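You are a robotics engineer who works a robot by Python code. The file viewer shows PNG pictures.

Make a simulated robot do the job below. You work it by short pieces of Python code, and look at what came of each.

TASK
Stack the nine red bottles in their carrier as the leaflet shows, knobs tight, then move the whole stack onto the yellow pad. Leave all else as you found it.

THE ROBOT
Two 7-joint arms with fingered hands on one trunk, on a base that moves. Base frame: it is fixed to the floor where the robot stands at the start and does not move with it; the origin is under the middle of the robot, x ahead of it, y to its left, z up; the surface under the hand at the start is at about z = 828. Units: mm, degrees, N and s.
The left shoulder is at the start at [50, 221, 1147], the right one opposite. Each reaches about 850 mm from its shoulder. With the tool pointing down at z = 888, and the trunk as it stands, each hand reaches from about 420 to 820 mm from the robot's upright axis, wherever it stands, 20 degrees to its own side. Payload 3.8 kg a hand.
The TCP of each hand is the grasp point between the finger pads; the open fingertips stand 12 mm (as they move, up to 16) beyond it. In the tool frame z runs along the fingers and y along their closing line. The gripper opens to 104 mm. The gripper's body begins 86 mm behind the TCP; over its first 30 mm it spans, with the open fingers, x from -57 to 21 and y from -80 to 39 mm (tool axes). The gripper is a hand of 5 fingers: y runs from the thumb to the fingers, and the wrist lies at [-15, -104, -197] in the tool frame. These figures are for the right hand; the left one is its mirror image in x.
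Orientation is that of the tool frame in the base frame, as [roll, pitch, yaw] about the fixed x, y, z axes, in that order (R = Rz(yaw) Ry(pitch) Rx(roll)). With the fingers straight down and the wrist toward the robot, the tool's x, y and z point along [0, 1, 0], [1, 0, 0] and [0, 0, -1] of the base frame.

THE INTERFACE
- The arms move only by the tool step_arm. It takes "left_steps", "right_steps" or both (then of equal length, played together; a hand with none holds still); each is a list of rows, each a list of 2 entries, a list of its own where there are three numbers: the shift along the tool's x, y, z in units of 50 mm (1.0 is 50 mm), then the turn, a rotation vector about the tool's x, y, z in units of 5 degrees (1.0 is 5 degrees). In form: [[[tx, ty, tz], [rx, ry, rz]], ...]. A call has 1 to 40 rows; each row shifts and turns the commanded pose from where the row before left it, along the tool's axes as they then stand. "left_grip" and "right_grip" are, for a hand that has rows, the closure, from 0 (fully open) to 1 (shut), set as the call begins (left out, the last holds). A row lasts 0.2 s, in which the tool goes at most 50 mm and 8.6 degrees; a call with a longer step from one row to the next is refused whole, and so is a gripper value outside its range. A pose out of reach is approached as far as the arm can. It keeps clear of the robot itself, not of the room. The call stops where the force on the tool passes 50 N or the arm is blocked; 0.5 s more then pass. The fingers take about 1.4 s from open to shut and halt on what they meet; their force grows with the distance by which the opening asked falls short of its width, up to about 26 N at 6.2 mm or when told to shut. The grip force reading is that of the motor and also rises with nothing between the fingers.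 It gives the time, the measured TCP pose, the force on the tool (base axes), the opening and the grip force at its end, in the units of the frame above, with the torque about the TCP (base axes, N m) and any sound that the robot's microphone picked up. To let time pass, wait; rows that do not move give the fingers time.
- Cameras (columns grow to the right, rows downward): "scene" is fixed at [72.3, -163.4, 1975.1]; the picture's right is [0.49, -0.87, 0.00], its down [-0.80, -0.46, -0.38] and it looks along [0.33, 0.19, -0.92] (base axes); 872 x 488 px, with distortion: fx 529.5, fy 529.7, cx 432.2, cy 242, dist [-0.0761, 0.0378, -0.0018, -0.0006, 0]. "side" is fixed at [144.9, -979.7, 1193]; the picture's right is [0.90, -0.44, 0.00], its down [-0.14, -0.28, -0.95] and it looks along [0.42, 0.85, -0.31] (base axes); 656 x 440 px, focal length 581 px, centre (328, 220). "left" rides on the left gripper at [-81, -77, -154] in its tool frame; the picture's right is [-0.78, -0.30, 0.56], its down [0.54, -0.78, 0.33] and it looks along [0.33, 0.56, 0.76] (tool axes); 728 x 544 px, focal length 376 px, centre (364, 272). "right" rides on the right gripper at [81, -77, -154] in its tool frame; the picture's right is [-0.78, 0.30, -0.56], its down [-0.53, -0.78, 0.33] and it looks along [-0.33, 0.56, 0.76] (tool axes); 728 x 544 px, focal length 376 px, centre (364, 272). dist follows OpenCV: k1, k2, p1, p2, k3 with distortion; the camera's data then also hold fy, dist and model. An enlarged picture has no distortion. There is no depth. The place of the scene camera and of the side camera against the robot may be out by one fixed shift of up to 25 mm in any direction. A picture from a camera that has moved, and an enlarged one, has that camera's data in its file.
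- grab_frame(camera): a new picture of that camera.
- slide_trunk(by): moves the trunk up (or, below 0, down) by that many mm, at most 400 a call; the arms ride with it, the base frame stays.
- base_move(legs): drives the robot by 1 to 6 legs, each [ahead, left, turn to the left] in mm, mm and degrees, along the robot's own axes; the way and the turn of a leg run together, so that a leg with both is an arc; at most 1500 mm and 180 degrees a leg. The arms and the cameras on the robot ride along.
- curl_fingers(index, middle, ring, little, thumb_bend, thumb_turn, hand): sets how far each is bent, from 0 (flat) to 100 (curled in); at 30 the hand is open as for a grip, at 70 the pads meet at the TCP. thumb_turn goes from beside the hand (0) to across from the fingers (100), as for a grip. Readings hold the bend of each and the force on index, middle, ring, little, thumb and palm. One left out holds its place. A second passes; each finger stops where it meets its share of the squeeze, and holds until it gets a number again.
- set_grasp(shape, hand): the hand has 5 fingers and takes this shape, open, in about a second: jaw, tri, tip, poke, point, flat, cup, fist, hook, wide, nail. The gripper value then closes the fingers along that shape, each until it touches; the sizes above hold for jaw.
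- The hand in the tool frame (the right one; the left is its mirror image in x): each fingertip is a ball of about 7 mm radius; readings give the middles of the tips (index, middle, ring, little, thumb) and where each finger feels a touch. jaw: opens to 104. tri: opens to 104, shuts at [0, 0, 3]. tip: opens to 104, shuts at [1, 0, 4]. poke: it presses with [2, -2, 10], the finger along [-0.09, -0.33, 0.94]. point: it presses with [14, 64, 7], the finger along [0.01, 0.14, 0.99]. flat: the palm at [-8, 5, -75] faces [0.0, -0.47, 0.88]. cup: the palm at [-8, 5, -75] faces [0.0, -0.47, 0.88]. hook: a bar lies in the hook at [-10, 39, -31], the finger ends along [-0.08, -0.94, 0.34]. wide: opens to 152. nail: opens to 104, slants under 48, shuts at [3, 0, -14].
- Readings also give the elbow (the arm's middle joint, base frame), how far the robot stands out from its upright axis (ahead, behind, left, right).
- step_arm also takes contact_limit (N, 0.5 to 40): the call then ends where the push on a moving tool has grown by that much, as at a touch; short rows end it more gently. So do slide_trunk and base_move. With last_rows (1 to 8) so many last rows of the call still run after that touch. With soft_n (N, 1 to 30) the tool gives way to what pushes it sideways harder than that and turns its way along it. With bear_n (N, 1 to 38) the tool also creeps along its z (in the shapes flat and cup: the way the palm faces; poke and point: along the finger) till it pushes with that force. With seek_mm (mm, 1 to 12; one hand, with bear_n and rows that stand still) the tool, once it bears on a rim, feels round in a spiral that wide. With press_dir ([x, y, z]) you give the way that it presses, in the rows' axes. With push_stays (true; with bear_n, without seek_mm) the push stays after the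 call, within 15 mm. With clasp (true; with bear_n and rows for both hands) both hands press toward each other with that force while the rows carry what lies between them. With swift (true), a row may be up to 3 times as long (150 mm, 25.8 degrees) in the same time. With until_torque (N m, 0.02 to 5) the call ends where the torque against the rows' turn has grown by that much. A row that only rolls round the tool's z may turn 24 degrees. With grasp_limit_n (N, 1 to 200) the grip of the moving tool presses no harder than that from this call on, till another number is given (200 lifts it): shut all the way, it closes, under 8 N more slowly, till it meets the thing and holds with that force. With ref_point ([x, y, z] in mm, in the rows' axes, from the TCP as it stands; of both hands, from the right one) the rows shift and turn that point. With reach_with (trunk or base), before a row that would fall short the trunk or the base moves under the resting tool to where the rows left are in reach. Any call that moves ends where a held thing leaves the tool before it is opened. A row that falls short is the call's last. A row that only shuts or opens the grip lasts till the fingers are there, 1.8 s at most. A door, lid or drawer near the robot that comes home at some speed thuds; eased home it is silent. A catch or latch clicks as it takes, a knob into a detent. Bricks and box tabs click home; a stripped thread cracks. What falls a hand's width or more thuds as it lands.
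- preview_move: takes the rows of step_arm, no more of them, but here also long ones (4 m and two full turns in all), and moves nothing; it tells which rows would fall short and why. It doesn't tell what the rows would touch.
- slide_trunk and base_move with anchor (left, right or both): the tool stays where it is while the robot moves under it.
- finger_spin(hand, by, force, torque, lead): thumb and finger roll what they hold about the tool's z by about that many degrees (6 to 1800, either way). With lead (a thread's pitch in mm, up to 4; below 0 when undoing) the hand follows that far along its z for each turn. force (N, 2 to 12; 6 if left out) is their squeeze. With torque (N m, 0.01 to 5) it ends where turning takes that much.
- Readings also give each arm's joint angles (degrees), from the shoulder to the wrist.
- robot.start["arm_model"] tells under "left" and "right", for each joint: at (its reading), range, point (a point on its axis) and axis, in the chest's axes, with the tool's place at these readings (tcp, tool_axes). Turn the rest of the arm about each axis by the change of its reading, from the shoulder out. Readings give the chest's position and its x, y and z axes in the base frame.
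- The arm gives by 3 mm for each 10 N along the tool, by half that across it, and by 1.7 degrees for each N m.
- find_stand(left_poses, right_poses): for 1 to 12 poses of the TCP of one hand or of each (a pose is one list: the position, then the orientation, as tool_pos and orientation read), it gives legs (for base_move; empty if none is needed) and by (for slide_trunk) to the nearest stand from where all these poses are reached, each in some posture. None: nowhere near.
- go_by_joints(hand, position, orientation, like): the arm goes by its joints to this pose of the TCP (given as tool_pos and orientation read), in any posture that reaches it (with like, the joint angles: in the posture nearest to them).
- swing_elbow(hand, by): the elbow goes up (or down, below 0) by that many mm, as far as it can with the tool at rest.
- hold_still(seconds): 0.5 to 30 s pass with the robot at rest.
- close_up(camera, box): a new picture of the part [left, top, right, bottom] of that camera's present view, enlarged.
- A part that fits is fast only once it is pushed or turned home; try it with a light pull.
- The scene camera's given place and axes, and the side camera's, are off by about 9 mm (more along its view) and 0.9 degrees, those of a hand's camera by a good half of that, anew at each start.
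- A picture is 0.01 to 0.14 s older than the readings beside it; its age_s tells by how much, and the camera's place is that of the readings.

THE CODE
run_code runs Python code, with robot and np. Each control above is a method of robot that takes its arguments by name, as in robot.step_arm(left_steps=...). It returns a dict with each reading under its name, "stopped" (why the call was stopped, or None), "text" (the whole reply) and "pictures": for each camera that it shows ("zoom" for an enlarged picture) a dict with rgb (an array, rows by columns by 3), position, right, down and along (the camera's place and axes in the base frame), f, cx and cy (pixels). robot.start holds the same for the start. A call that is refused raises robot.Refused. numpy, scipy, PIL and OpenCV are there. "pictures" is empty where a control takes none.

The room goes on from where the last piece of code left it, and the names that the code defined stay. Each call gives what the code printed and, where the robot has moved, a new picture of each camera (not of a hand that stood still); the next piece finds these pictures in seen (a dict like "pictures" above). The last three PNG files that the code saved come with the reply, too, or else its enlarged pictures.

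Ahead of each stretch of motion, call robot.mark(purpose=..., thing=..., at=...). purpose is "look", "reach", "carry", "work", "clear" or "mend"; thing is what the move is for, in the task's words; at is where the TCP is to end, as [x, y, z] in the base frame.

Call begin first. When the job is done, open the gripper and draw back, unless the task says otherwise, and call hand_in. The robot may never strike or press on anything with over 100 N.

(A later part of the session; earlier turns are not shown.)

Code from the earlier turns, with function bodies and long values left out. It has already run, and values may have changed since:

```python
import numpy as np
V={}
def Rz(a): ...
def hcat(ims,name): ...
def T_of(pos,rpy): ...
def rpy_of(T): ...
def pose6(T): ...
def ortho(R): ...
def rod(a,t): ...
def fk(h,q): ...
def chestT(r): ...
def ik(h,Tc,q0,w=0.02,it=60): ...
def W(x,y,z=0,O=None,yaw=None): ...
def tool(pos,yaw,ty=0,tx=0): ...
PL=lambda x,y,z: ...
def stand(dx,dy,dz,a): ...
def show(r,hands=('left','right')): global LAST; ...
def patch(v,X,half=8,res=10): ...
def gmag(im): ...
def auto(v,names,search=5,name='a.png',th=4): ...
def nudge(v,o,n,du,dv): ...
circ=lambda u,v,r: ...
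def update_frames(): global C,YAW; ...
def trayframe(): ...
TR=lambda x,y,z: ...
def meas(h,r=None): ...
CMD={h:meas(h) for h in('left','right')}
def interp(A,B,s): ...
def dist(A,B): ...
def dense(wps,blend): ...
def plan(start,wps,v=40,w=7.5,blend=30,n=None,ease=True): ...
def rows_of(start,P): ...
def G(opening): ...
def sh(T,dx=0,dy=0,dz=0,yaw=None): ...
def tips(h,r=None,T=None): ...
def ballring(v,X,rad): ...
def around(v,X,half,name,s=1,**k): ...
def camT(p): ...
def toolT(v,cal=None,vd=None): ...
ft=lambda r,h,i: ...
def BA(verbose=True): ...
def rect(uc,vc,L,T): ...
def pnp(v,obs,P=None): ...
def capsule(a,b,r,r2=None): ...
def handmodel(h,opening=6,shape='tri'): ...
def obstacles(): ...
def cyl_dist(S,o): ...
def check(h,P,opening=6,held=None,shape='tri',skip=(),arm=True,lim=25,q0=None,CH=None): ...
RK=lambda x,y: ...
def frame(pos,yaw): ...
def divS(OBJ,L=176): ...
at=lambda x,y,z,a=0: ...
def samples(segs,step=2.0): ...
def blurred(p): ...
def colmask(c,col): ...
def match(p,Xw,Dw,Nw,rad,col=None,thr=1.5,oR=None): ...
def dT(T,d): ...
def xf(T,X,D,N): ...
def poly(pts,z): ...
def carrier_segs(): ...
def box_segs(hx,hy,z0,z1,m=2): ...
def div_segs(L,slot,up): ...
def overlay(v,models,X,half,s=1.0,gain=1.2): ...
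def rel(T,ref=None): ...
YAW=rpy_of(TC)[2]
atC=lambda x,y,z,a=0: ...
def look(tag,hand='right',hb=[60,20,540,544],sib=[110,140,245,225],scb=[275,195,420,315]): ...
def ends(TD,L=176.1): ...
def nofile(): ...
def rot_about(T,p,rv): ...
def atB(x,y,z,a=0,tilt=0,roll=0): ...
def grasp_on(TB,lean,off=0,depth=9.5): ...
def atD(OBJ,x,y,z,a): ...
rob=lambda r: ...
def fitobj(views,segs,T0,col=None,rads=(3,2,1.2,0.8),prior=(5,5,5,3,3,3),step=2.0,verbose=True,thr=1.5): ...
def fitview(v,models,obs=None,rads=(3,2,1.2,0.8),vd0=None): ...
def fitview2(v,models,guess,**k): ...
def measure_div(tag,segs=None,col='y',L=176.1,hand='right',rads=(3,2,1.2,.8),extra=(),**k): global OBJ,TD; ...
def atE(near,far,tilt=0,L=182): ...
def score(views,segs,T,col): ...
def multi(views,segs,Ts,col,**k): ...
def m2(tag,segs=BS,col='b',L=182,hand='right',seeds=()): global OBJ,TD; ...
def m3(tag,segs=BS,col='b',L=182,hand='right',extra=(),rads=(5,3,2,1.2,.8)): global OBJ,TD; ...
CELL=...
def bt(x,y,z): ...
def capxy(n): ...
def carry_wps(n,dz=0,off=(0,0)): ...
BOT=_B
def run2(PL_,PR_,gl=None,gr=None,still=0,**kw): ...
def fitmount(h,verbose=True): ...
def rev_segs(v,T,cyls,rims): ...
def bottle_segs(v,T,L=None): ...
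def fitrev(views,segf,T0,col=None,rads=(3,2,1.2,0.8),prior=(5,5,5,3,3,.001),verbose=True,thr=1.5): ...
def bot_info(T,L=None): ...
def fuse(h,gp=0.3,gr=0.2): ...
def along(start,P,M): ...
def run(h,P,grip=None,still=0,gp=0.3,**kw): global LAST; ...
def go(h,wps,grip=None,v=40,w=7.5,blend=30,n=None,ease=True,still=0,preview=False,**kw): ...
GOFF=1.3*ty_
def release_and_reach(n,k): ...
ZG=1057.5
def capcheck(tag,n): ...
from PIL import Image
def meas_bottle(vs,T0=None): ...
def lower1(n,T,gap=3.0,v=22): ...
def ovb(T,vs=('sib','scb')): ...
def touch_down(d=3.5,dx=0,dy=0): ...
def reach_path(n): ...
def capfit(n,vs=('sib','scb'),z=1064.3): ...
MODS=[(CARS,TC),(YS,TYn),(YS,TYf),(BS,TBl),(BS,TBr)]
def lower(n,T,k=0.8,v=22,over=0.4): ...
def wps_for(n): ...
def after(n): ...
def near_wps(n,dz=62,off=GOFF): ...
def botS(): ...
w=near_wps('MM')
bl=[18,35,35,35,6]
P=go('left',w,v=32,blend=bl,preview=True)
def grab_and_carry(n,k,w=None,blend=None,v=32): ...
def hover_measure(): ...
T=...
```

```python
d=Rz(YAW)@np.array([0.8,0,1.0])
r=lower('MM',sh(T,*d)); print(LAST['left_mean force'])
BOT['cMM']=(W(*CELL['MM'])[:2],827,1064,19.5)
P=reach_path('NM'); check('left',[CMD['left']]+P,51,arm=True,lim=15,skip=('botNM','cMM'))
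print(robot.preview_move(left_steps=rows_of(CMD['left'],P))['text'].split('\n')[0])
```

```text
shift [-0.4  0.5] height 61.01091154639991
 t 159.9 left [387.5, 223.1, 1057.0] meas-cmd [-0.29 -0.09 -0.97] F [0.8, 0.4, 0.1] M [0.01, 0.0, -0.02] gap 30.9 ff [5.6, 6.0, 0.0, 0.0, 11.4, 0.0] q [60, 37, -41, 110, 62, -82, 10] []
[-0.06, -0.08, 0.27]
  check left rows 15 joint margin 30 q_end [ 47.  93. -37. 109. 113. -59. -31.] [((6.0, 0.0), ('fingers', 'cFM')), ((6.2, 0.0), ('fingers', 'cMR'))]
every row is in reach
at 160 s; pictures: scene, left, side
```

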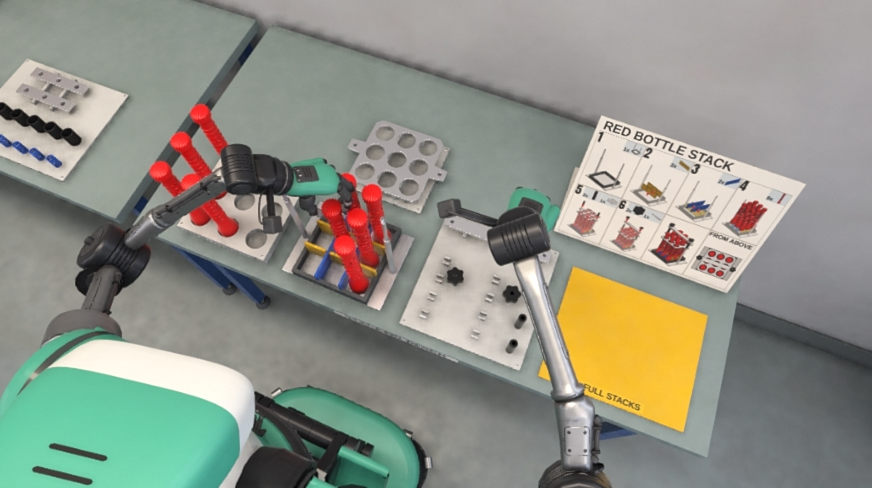

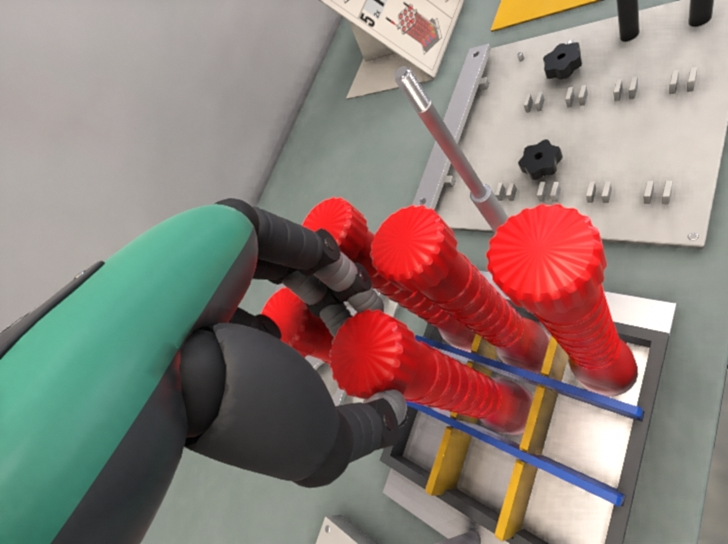

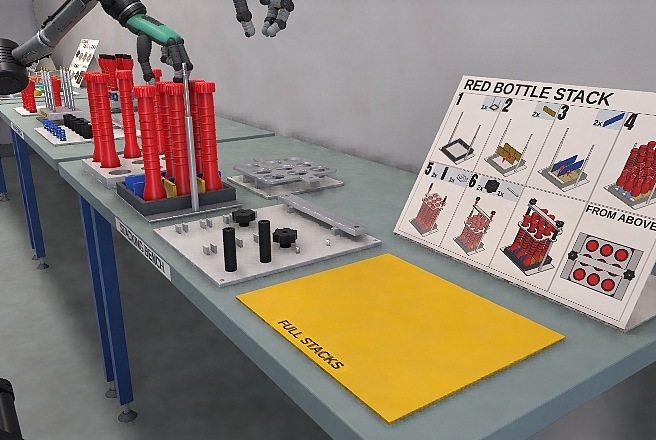

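```python
r=release_and_reach('NM',6); after('MM')
w=carry_wps('NM',62,GOFF); bl=[18]+[35]*(len(w)-3)+[6]
P=go('left',w,v=32,blend=bl,preview=True); check('left',[CMD['left']]+P,39,held=botS(),lim=25,arm=False)
```

```text
t 161.6 left [387.5, 223.1, 1057.0] meas-cmd [-0.29 -0.09 -0.97] F [-0.2, -0.5, -0.8] M [0.01, -0.03, 0.02] gap 50.3 ff [0.1, 0.0, 0.0, 0.1, 0.0, 0.0] q [60, 37, -41, 110, 62, -82, 10] []
  check left rows 13 joint margin 99 q_end [ 60.  37. -41. 110.  62. -82.  10.] [((4.5, 0.0), ('thumb', 'cMM')), ((8.0, 0.0), ('fingers', 'cMR')), ((8.1, 0.0), ('fingers', 'cFM')), ((8.2, 0.0), ('fingers', 'cMM'))]
 t 165.0 left [295.2, 497.3, 1056.7] meas-cmd [-0.13 -0.7  -0.8 ] F [0.1, -0.2, 0.3] M [0.0, -0.02, 0.02] gap 50.4 ff [0.0, 0.0, 0.0, 0.0, 0.0, 0.0] q [12, 71, 11, 109, 96, -78, -26] []
MM cap at [  1.51  -1.18 210.98] err [ 1.51 -1.18]
13 every row is in reach
  check left rows 14 joint margin 99 q_end [ 12.  71.  11. 109.  96. -78. -26.] [((15.7, 13.0), ('held', 'cNR')), ((17.6, 13.0), ('held', 'cMM'))]
at 165 s; pictures: scene, left, side, a.png
```

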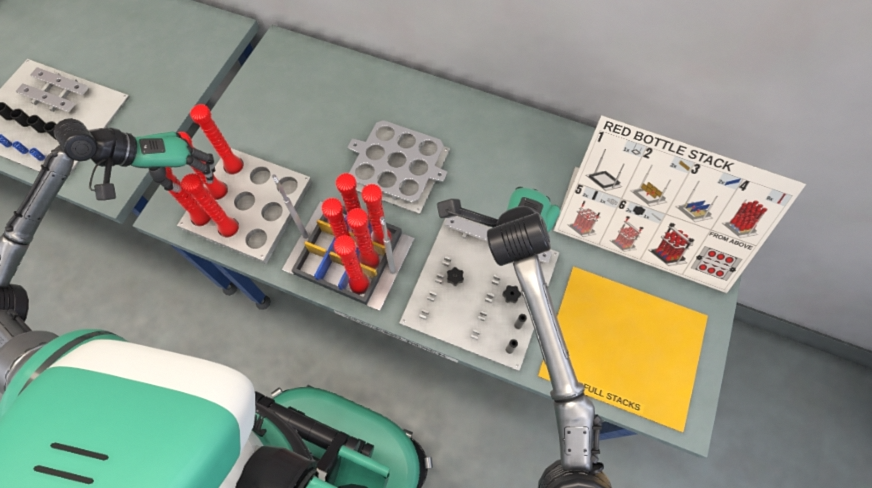

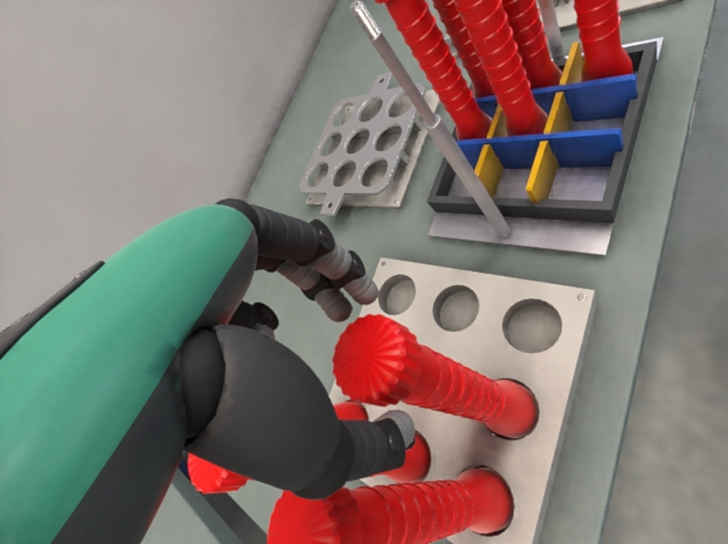

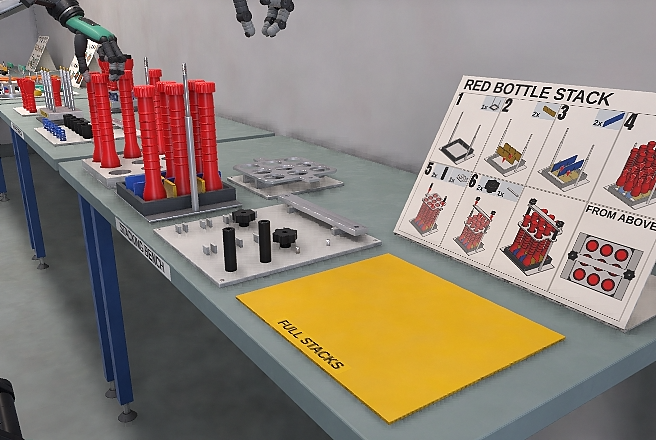

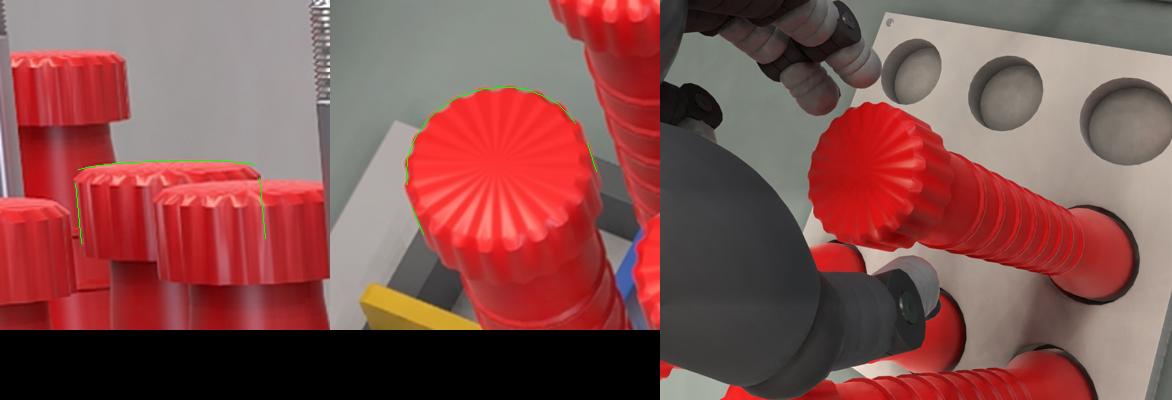

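```python
if grab_and_carry('NM',6,w,bl): T=hover_measure()
```

```text
t 167.1 left [295.2, 497.3, 1056.9] meas-cmd [-0.09 -0.49 -0.36] F [0.1, 0.0, 0.0] M [-0.02, 0.01, -0.02] gap 32.6 ff [5.2, 3.4, 0.0, 0.1, 8.7, 0.0] q [12, 71, 11, 109, 96, -78, -26] []
 t 170.4 left [328.7, 215.6, 1119.9] meas-cmd [0.14 0.45 0.4 ] F [-0.4, -0.5, 0.3] M [-0.01, 0.05, -0.01] gap 30.8 ff [5.5, 5.1, 0.0, 0.0, 10.7, 0.1] q [66, 40, -39, 121, 70, -90, 20] []
  view lb vd [-0.26  0.49 -0.01 -0.01  0.09 -0.03] n 1408 med 0.15
  view lb vd [-0.29  0.49 -0.02 -0.01  0.09 -0.03] n 1420 med 0.15
tool [-59.14  -0.34 266.12] cmd [-58.64  -0.67 266.39]
  fit ['lb n=291 med=0.26', 'scb n=287 med=0.28'] d [-1.52 -0.91 -0.27  0.52  0.4  -0.  ]
top,foot (array([-60.25,  -1.37, 272.13]), array([-61.96,   0.86,  35.14]))
at 170 s; pictures: scene, left, side, a.png
```

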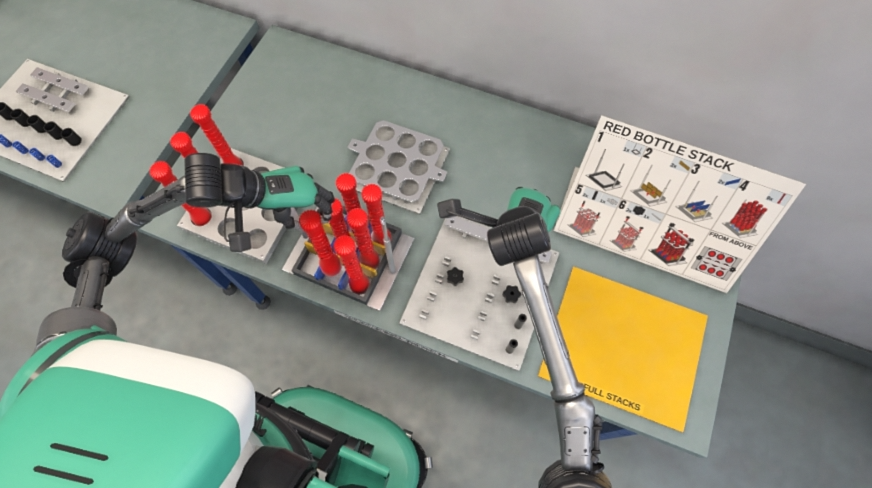

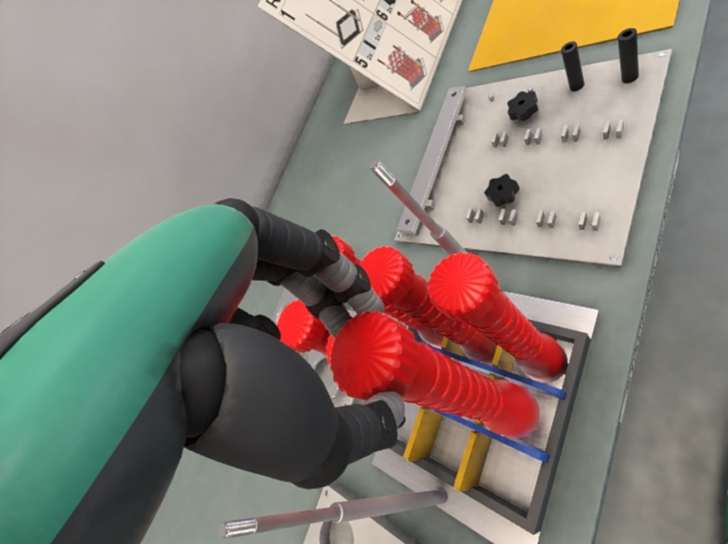

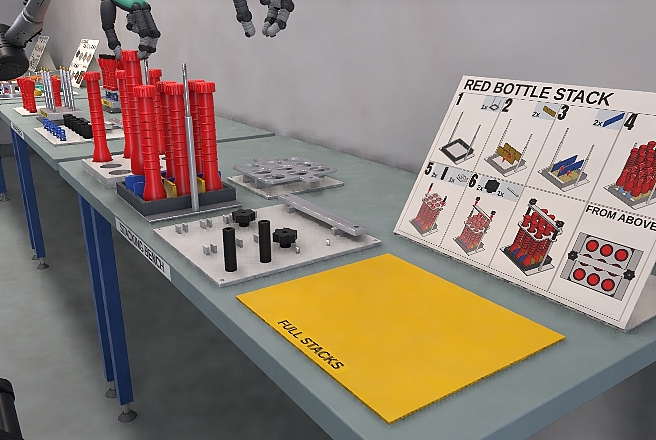

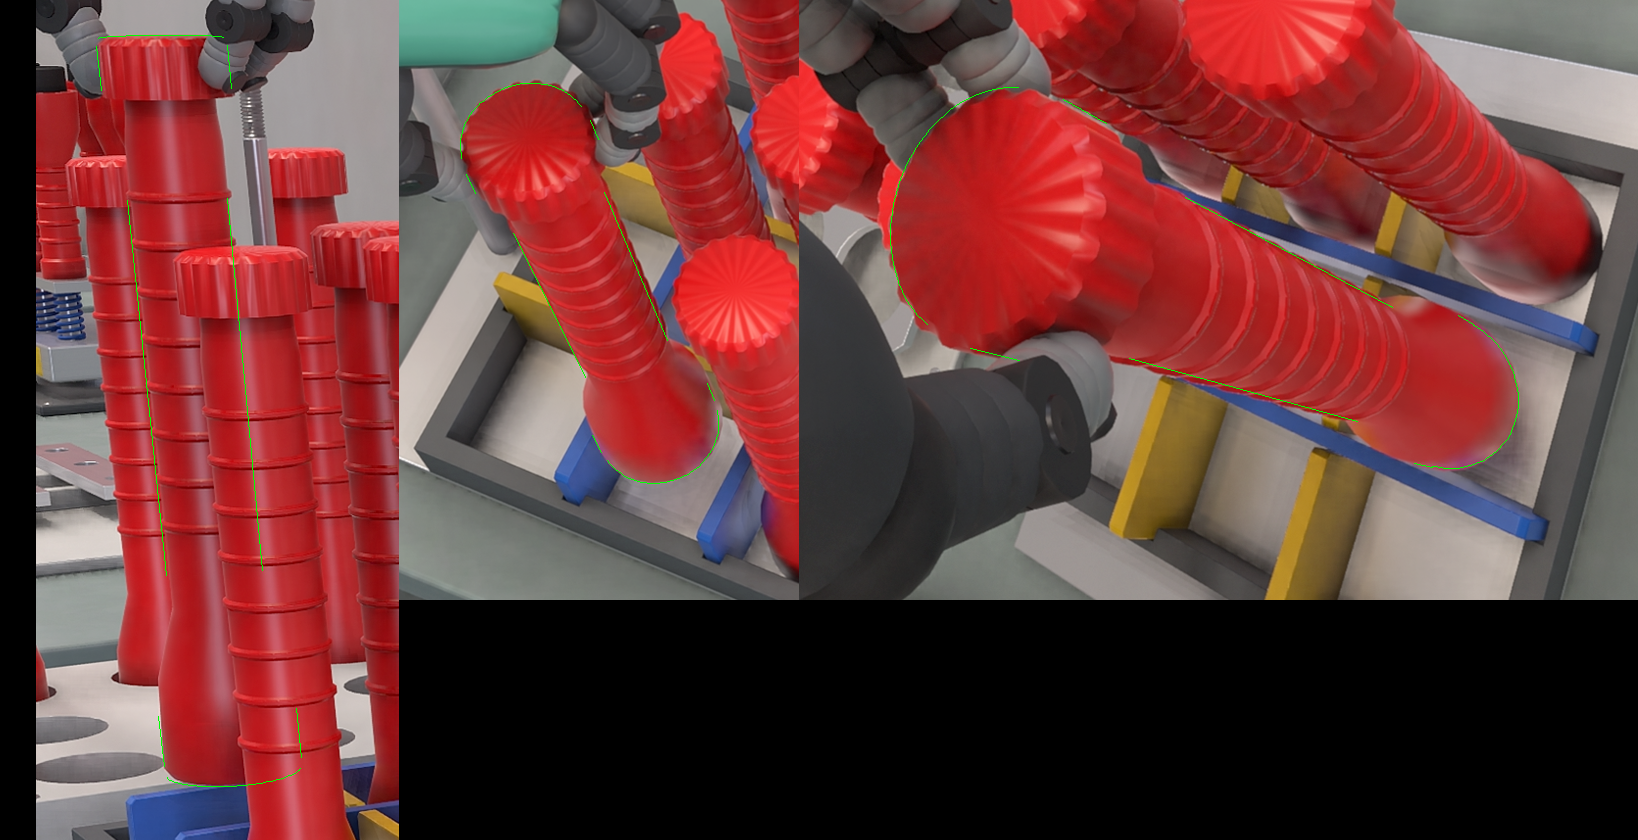

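```python
BIAS=Rz(YAW)@np.array([1.0,-0.8,0.4])
r=lower('NM',sh(T,*BIAS)); print(LAST['left_mean force'])
BOT['cNM']=(W(*CELL['NM'])[:2],827,1064,19.5)
P=reach_path('FL'); check('left',[CMD['left']]+P,51,arm=True,lim=20,skip=('botFL','cNM'))
for T_ in P: print(np.round(rel(T_)[:3]),end=' ')
print(robot.preview_move(left_steps=rows_of(CMD['left'],P))['text'].split('\n')[0])
```

```text
shift [ 0.69 -0.15] height 61.65200591349364
 t 172.1 left [328.9, 215.1, 1059.0] meas-cmd [-0.41 -0.21  1.43] F [-0.5, 0.1, 0.1] M [-0.03, -0.02, -0.05] gap 30.8 ff [5.5, 5.1, 0.1, 0.1, 10.6, 0.0] q [57, 43, -42, 124, 64, -83, 18] []
[0.04, -0.08, -0.16]
  check left rows 18 joint margin 20 q_end [ 76.  56. -47.  56.  96. -80. -50.] [((5.4, 0.0), ('fingers', 'cMM')), ((6.5, 0.0), ('fingers', 'cNR')), ((15.1, 0.0), ('fingers', 'cMR')), ((15.5, 0.0), ('curled', 'cMM')), ((20.0, 6.7), ('fingers', 'rodLup'))]
[-58.  -1. 219.] [-58.  -0. 249.] [-50.  18. 277.] [-36.  51. 280.] [-22.  84. 280.] [ -8. 117. 280.] [  6. 150. 280.] [ 20. 184. 280.] [ 33. 217. 280.] [ 47. 250. 280.] [ 61. 283. 279.] [ 75. 316. 279.] [ 89. 349. 275.] [ 94. 362. 245.] [ 94. 362. 218.] [ 94. 362. 208.] [ 94. 362. 204.] every row is in reach
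at 172 s; pictures: scene, left, side
```

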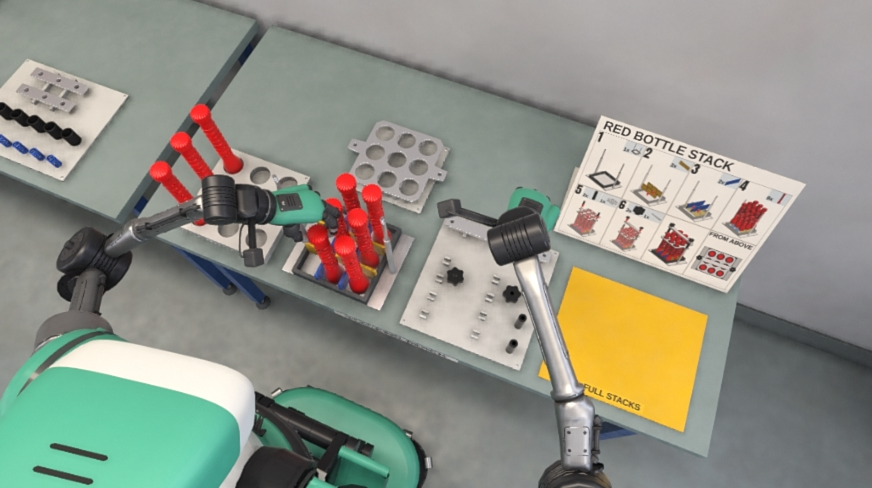

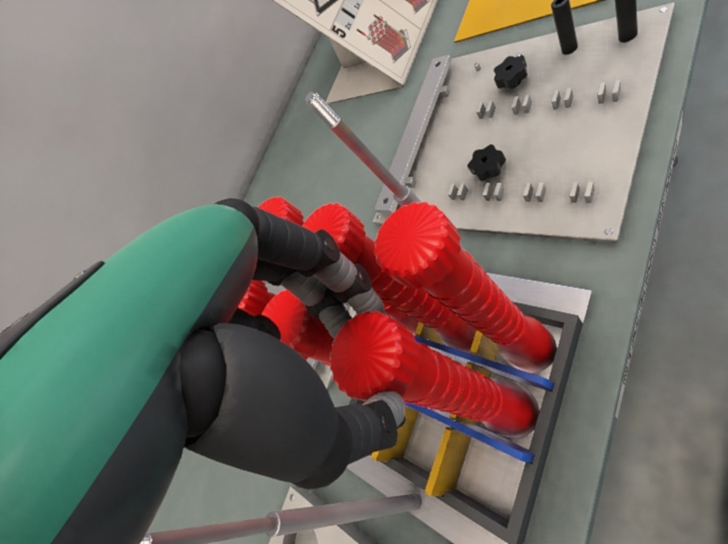

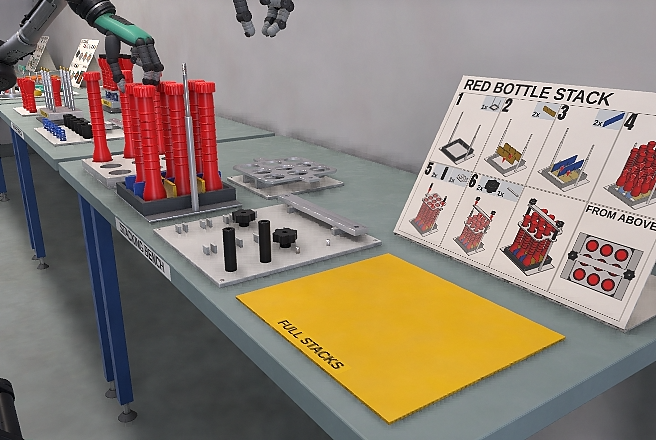

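```python
look('b','left',[300,250,728,544],[110,30,229,220],[245,130,405,315])
Tt=fitview2('lb',MODS,CMD['left']); print('tool',rel(Tt)[:3],'cmd',rel(CMD['left'])[:3])
T2=meas_bottle(['lb','scb'],sh(T,dz=-61.5))
```

```text
view lb vd [-0.69  0.02  1.2   0.02  0.09  0.05] n 1312 med 0.14
  view lb vd [-0.7   0.01  1.2   0.02  0.08  0.05] n 1312 med 0.14
tool [-58.42  -0.64 204.96] cmd [-58.02  -0.76 204.34]
  fit ['lb n=291 med=0.24', 'scb n=272 med=0.31'] d [ 0.75  0.11  0.46 -0.21  0.   -0.  ]
top,foot (array([-59.58,  -1.38, 211.08]), array([-61.41,  -0.  , -25.91]))
at 172 s; pictures: 1308_zoom.png, 1309_zoom.png, 1310_zoom.png
```

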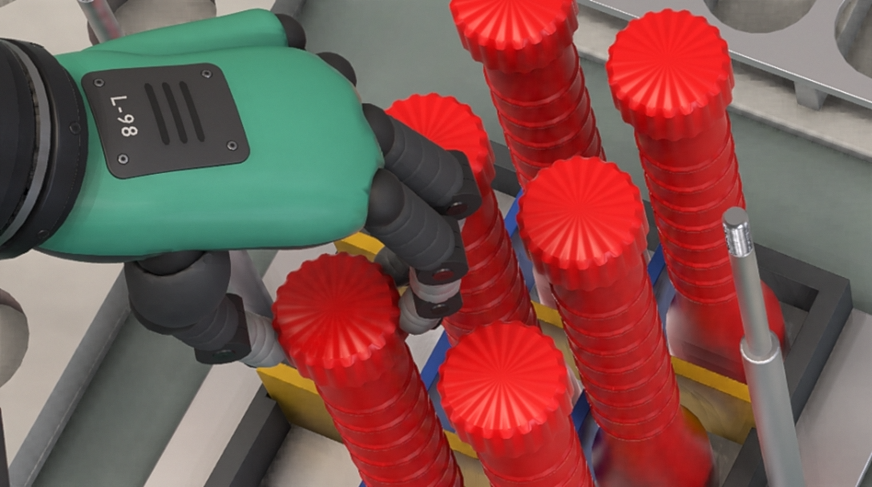

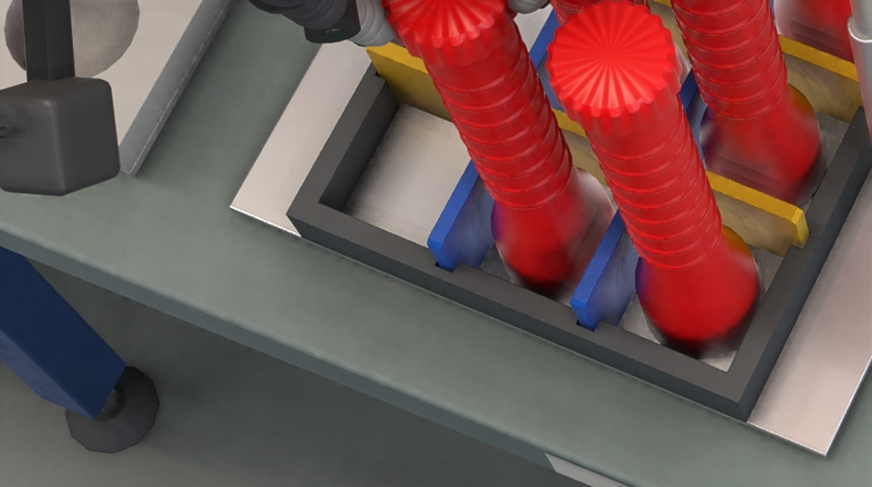

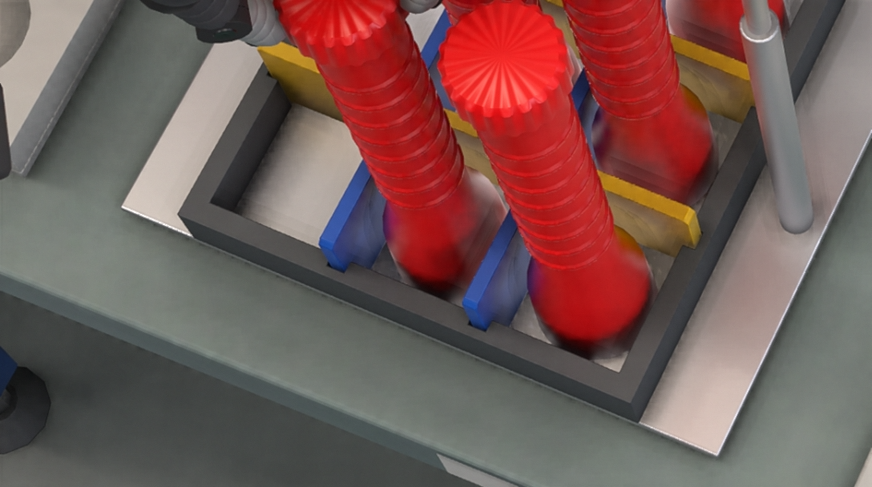

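```python
r=release_and_reach('FL',7); after('NM')
w=carry_wps('FL',62,GOFF); bl=[18]+[35]*(len(w)-3)+[6]
P=go('left',w,v=32,blend=bl,preview=True); check('left',[CMD['left']]+P,39,held=botS(),lim=25,arm=False)
```

```text
t 173.8 left [329.0, 215.0, 1058.9] meas-cmd [-0.31 -0.31  1.33] F [0.0, 0.3, 0.0] M [0.05, 0.02, 0.01] gap 51.2 ff [0.0, 0.0, 0.0, 0.0, 0.0, 0.1] q [57, 43, -42, 124, 64, -83, 18] []
  check left rows 16 joint margin 99 q_end [ 57.  43. -42. 124.  64. -83.  18.] [((3.3, 0.0), ('thumb', 'cNM')), ((7.3, 0.0), ('fingers', 'cMM')), ((7.9, 0.0), ('fingers', 'cNR')), ((8.8, 0.0), ('fingers', 'cNM'))]
 t 177.6 left [435.4, 594.2, 1059.1] meas-cmd [0.54 0.27 1.6 ] F [0.2, -0.3, 0.5] M [-0.01, 0.01, 0.02] gap 51.2 ff [0.1, 0.1, 0.0, 0.1, 0.0, 0.1] q [69, 50, -28, 56, 83, -87, -50] []
NM cap at [-60.17  -0.08 211.07] err [-0.17 -0.08]
14 every row is in reach
  check left rows 15 joint margin 99 q_end [ 69.  50. -28.  56.  83. -87. -50.] [((15.7, 14.0), ('held', 'cFM'))]
at 178 s; pictures: scene, left, side, a.png
```

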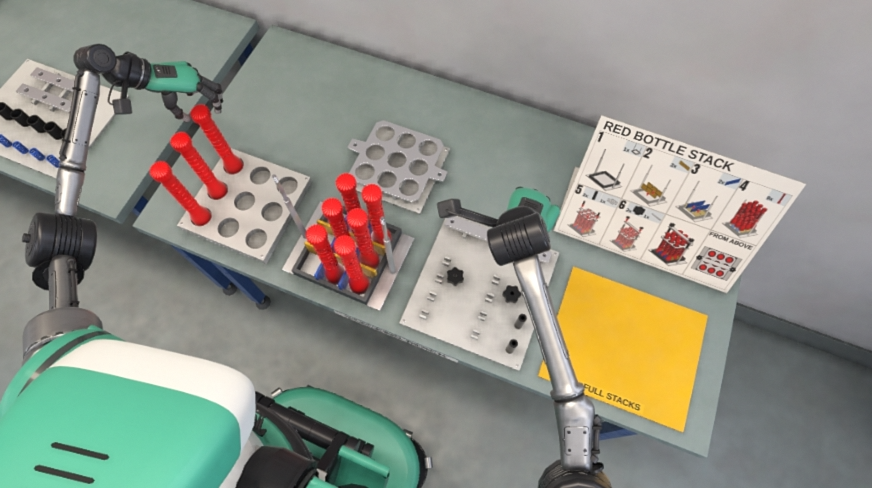

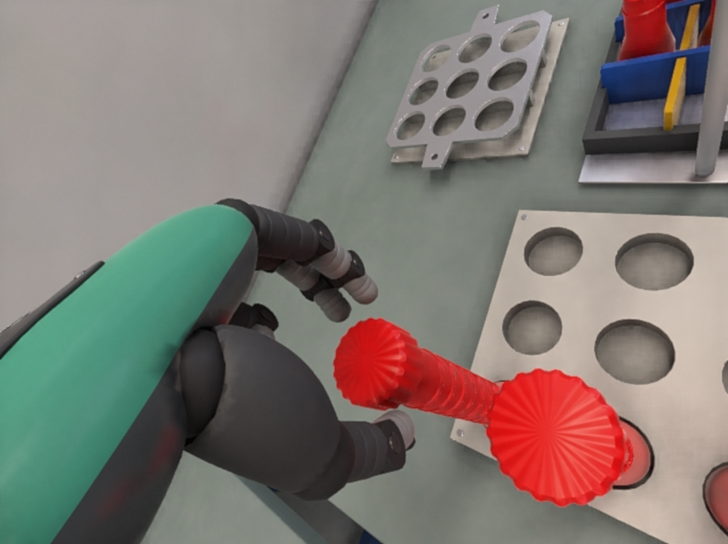

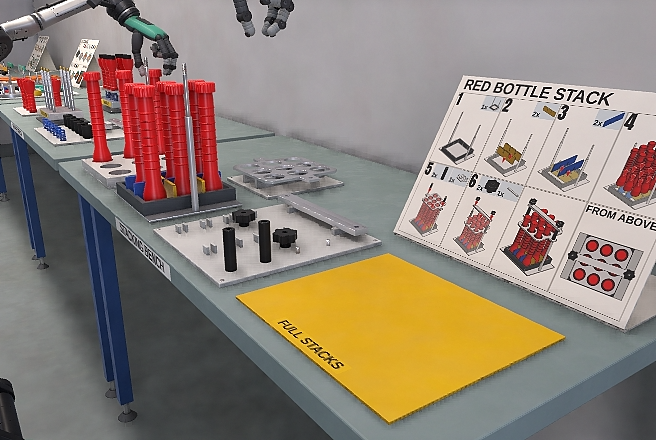

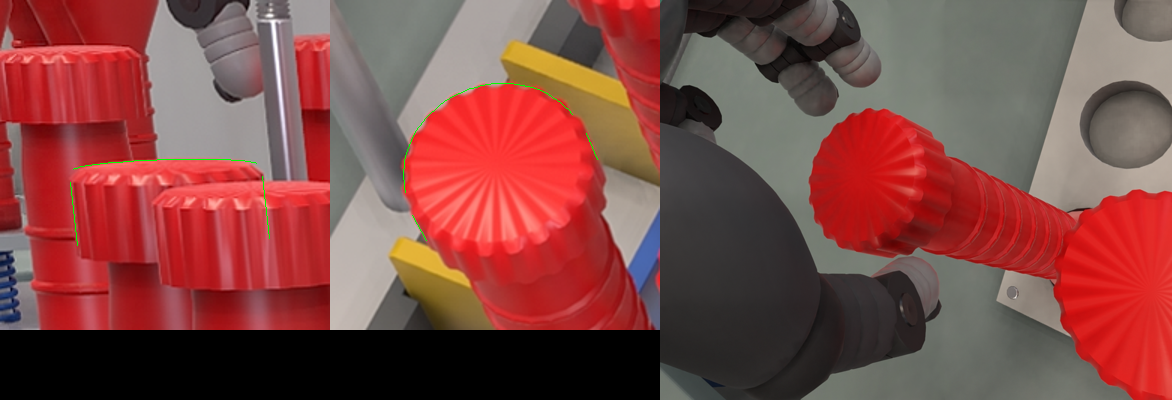

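```python
if grab_and_carry('FL',7,w,bl): T=hover_measure()
```

```text
t 179.8 left [435.4, 594.0, 1059.2] meas-cmd [ 0.38 -0.01  1.22] F [-0.6, 0.1, -0.3] M [0.01, 0.04, -0.01] gap 30.9 ff [6.2, 4.8, 0.0, 0.0, 11.4, 0.0] q [69, 50, -28, 56, 83, -87, -50] []
 t 183.3 left [439.7, 288.2, 1119.9] meas-cmd [-0.62  0.35  0.4 ] F [0.6, 0.0, -0.4] M [-0.02, 0.0, -0.01] gap 31.0 ff [6.2, 4.8, 0.1, 0.0, 11.2, 0.0] q [71, 36, -38, 94, 70, -86, -2] []
  view lb vd [-2.02  1.03 -1.26  0.08  0.01  0.09] n 1294 med 0.18
  view lb vd [-0.64  1.38 -0.8   0.06  0.01  0.09] n 931 med 0.18
tool [ 60.95  56.63 266.17] cmd [ 61.13  57.43 266.2 ]
  fit ['lb n=292 med=0.27', 'scb n=247 med=0.24'] d [-1.63 -1.28 -1.   -0.09 -0.45 -0.  ]
top,foot (array([ 59.36,  56.37, 271.21]), array([60.82, 55.67, 34.21]))
at 183 s; pictures: scene, left, side, a.png
```

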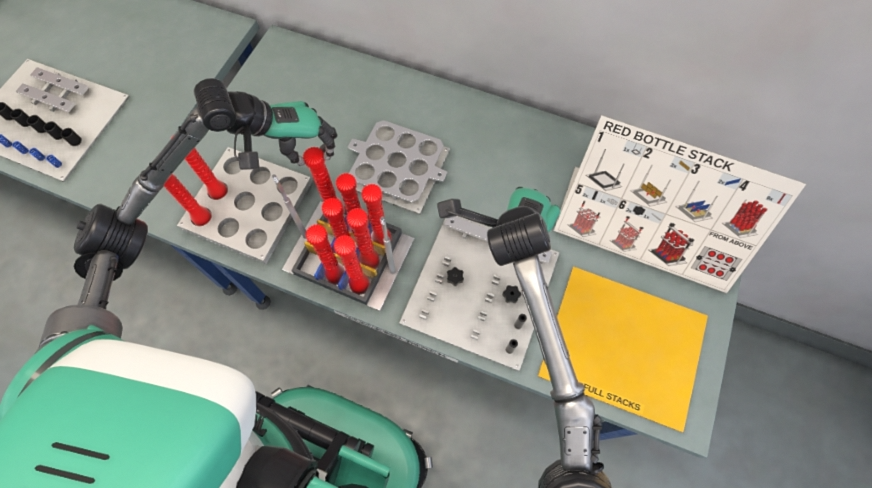

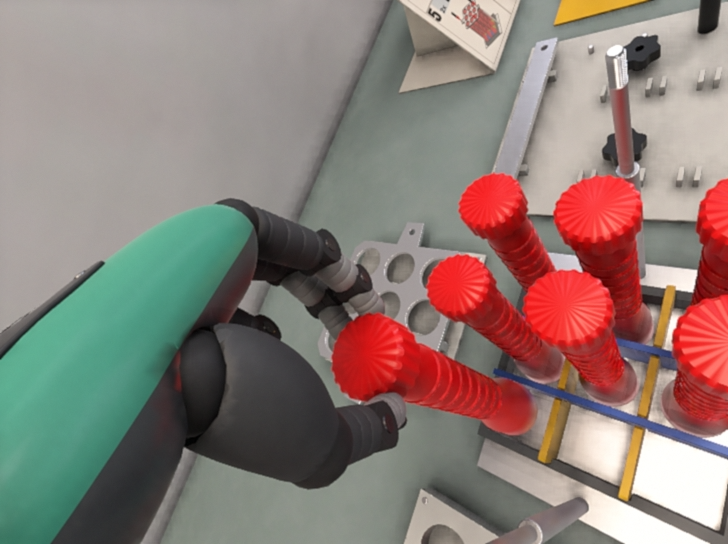

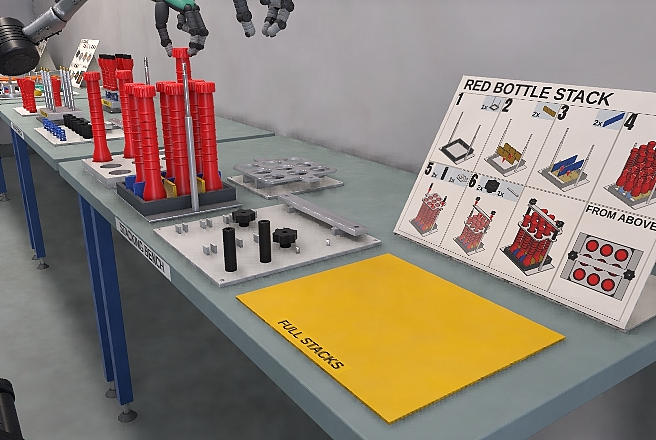

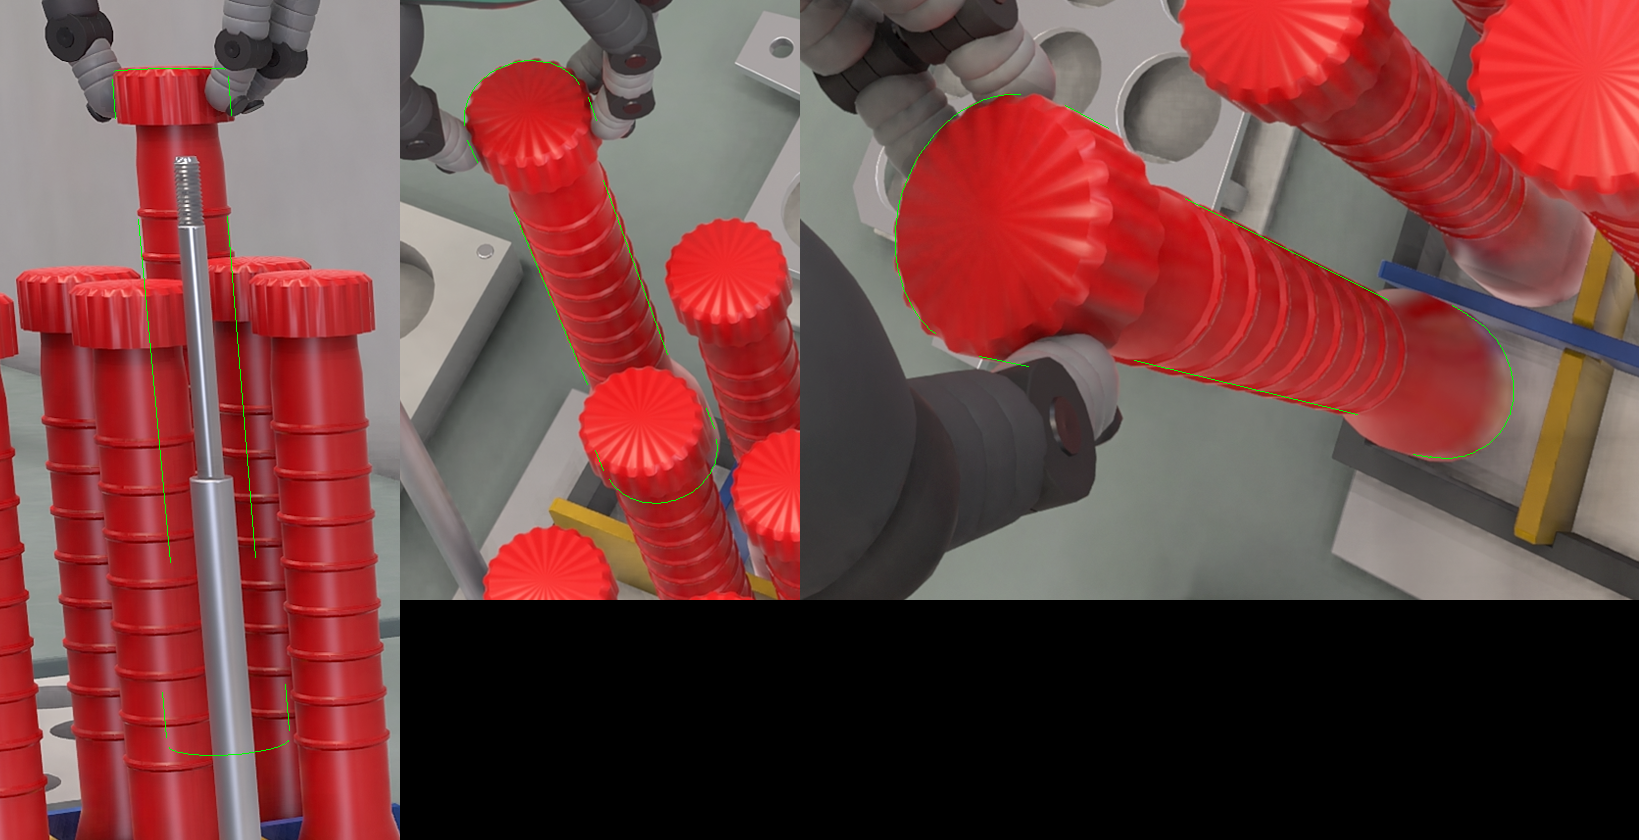

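```python
r=lower('FL',sh(T,*(Rz(YAW)@np.array([0.5,0.2,0.8])))); print(LAST['left_mean force'])
BOT['cFL']=(W(*CELL['FL'])[:2],827,1064,19.5)
P=reach_path('ML'); check('left',[CMD['left']]+P,51,arm=True,lim=20,skip=('botML','cFL'))
print(robot.preview_move(left_steps=rows_of(CMD['left'],P))['text'].split('\n')[0])
```

```text
shift [-1.03  1.73] height 61.124153594892476
 t 185.1 left [437.8, 289.1, 1058.4] meas-cmd [-0.9  -0.28  0.3 ] F [0.3, -0.1, 1.1] M [-0.02, 0.01, 0.01] gap 31.7 ff [5.9, 5.1, 0.0, 0.1, 9.7, 0.1] q [63, 38, -39, 97, 68, -80, -3] []
[0.17, 0.06, 1.66]
  check left rows 15 joint margin 29 q_end [ 59.  73. -38.  80. 104. -76. -43.] [((6.4, 0.0), ('fingers', 'cFM')), ((19.2, 0.0), ('thumb', 'rodLup'))]
every row is in reach
at 185 s; pictures: scene, left, side
```

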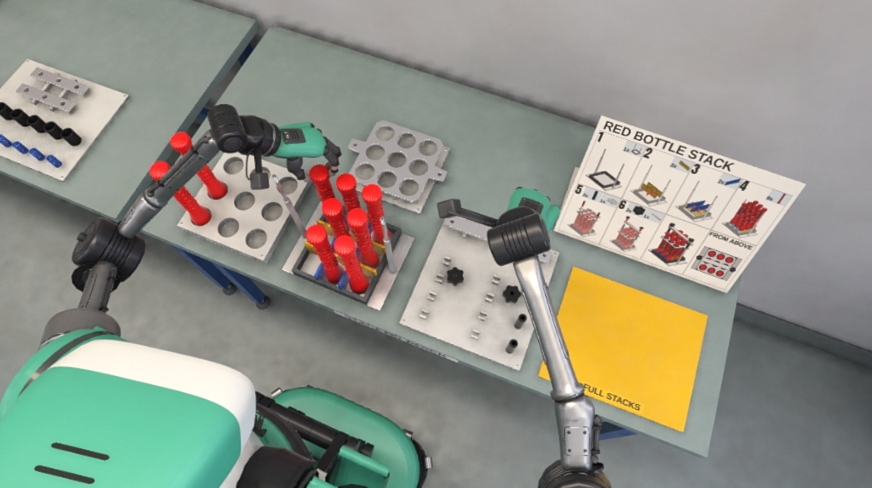

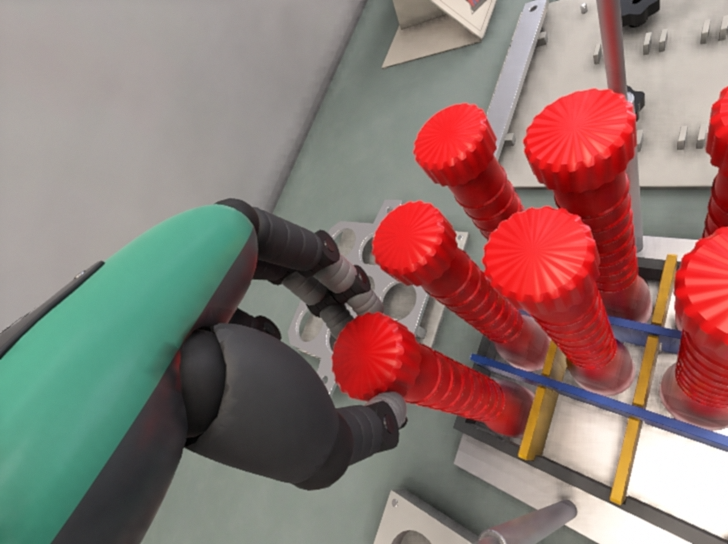

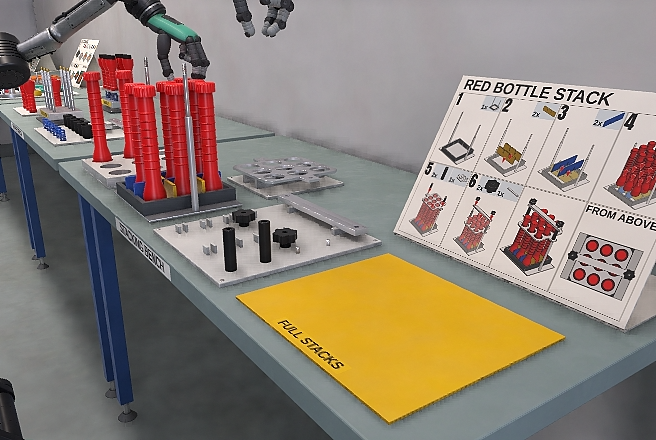

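```python
r=release_and_reach('ML',8); after('FL')
x0,y0=capxy('ML')+GOFF; x1,y1=np.array(CELL['ML'])+GOFF; H=ZG+72
w=[bt(x0,y0,H),bt(x0-6,y0-70,H),bt(-53,150,H),bt(-53,72,H),bt(x1,y1,H),bt(x1,y1,ZG+62)]; bl=[18,35,35,28,6]
P=go('left',w,v=30,blend=bl,preview=True); check('left',[CMD['left']]+P,39,held=botS(),lim=25,arm=False)
for T_ in P: print(np.round(rel(T_)[:3]),end=' ')
check('left',[bt(x1,y1,z) for z in(1130,1110,1090,1070,1057)],51,lim=30,arm=False)
```

```text
t 186.8 left [438.0, 289.1, 1057.9] meas-cmd [-0.7  -0.28 -0.2 ] F [0.7, 0.1, 0.6] M [-0.01, 0.0, 0.0] gap 50.9 ff [0.0, 0.0, 0.1, 0.1, 0.0, 0.0] q [63, 38, -39, 97, 68, -80, -3] []
  check left rows 13 joint margin 99 q_end [ 63.  38. -39.  97.  68. -80.  -3.] [((6.3, 0.0), ('thumb', 'cFL')), ((7.0, 0.0), ('fingers', 'cFL')), ((8.6, 0.0), ('fingers', 'cFM'))]
 t 190.0 left [359.7, 583.3, 1058.5] meas-cmd [-0.1  -0.14  1.  ] F [0.5, -0.2, -0.3] M [0.01, 0.0, -0.03] gap 51.2 ff [0.0, 0.0, 0.0, 0.0, 0.0, 0.1] q [48, 66, -18, 81, 94, -83, -41] []
FL cap at [ 56.76  57.33 210.87] err [-3.24 -0.77]
16 every row is in reach
  check left rows 17 joint margin 99 q_end [ 48.  66. -18.  81.  94. -83. -41.] [((15.7, 16.0), ('held', 'cMM')), ((17.6, 16.0), ('held', 'cFL')), ((22.9, 11.3), ('fingers', 'rodLup')), ((24.4, 11.7), ('held', 'rodL'))]
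[ 18. 361. 216.] [ 18. 361. 241.] [ 18. 358. 270.] [ 16. 330. 276.] [ 12. 301. 276.] [  4. 273. 276.] [ -8. 246. 276.] [-20. 220. 276.] [-33. 193. 276.] [-44. 166. 276.] [-51. 137. 276.] [-53. 108. 276.] [-48.  80. 276.] [-24.  64. 276.] [ -1.  58. 275.] [  1.  57. 266.]   check left rows 5 joint margin 99 q_end [ 48.  66. -18.  81.  94. -83. -41.] [((5.9, 4.0), ('fingers', 'cMM')), ((6.0, 4.0), ('fingers', 'cFL')), ((14.9, 4.0), ('curled', 'cFL')), ((15.5, 4.0), ('fingers', 'cFM')), ((18.3, 4.0), ('curled', 'rodLup')), ((21.3, 4.0), ('thumb', 'rodLup'))]
at 190 s; pictures: scene, left, side, a.png
```

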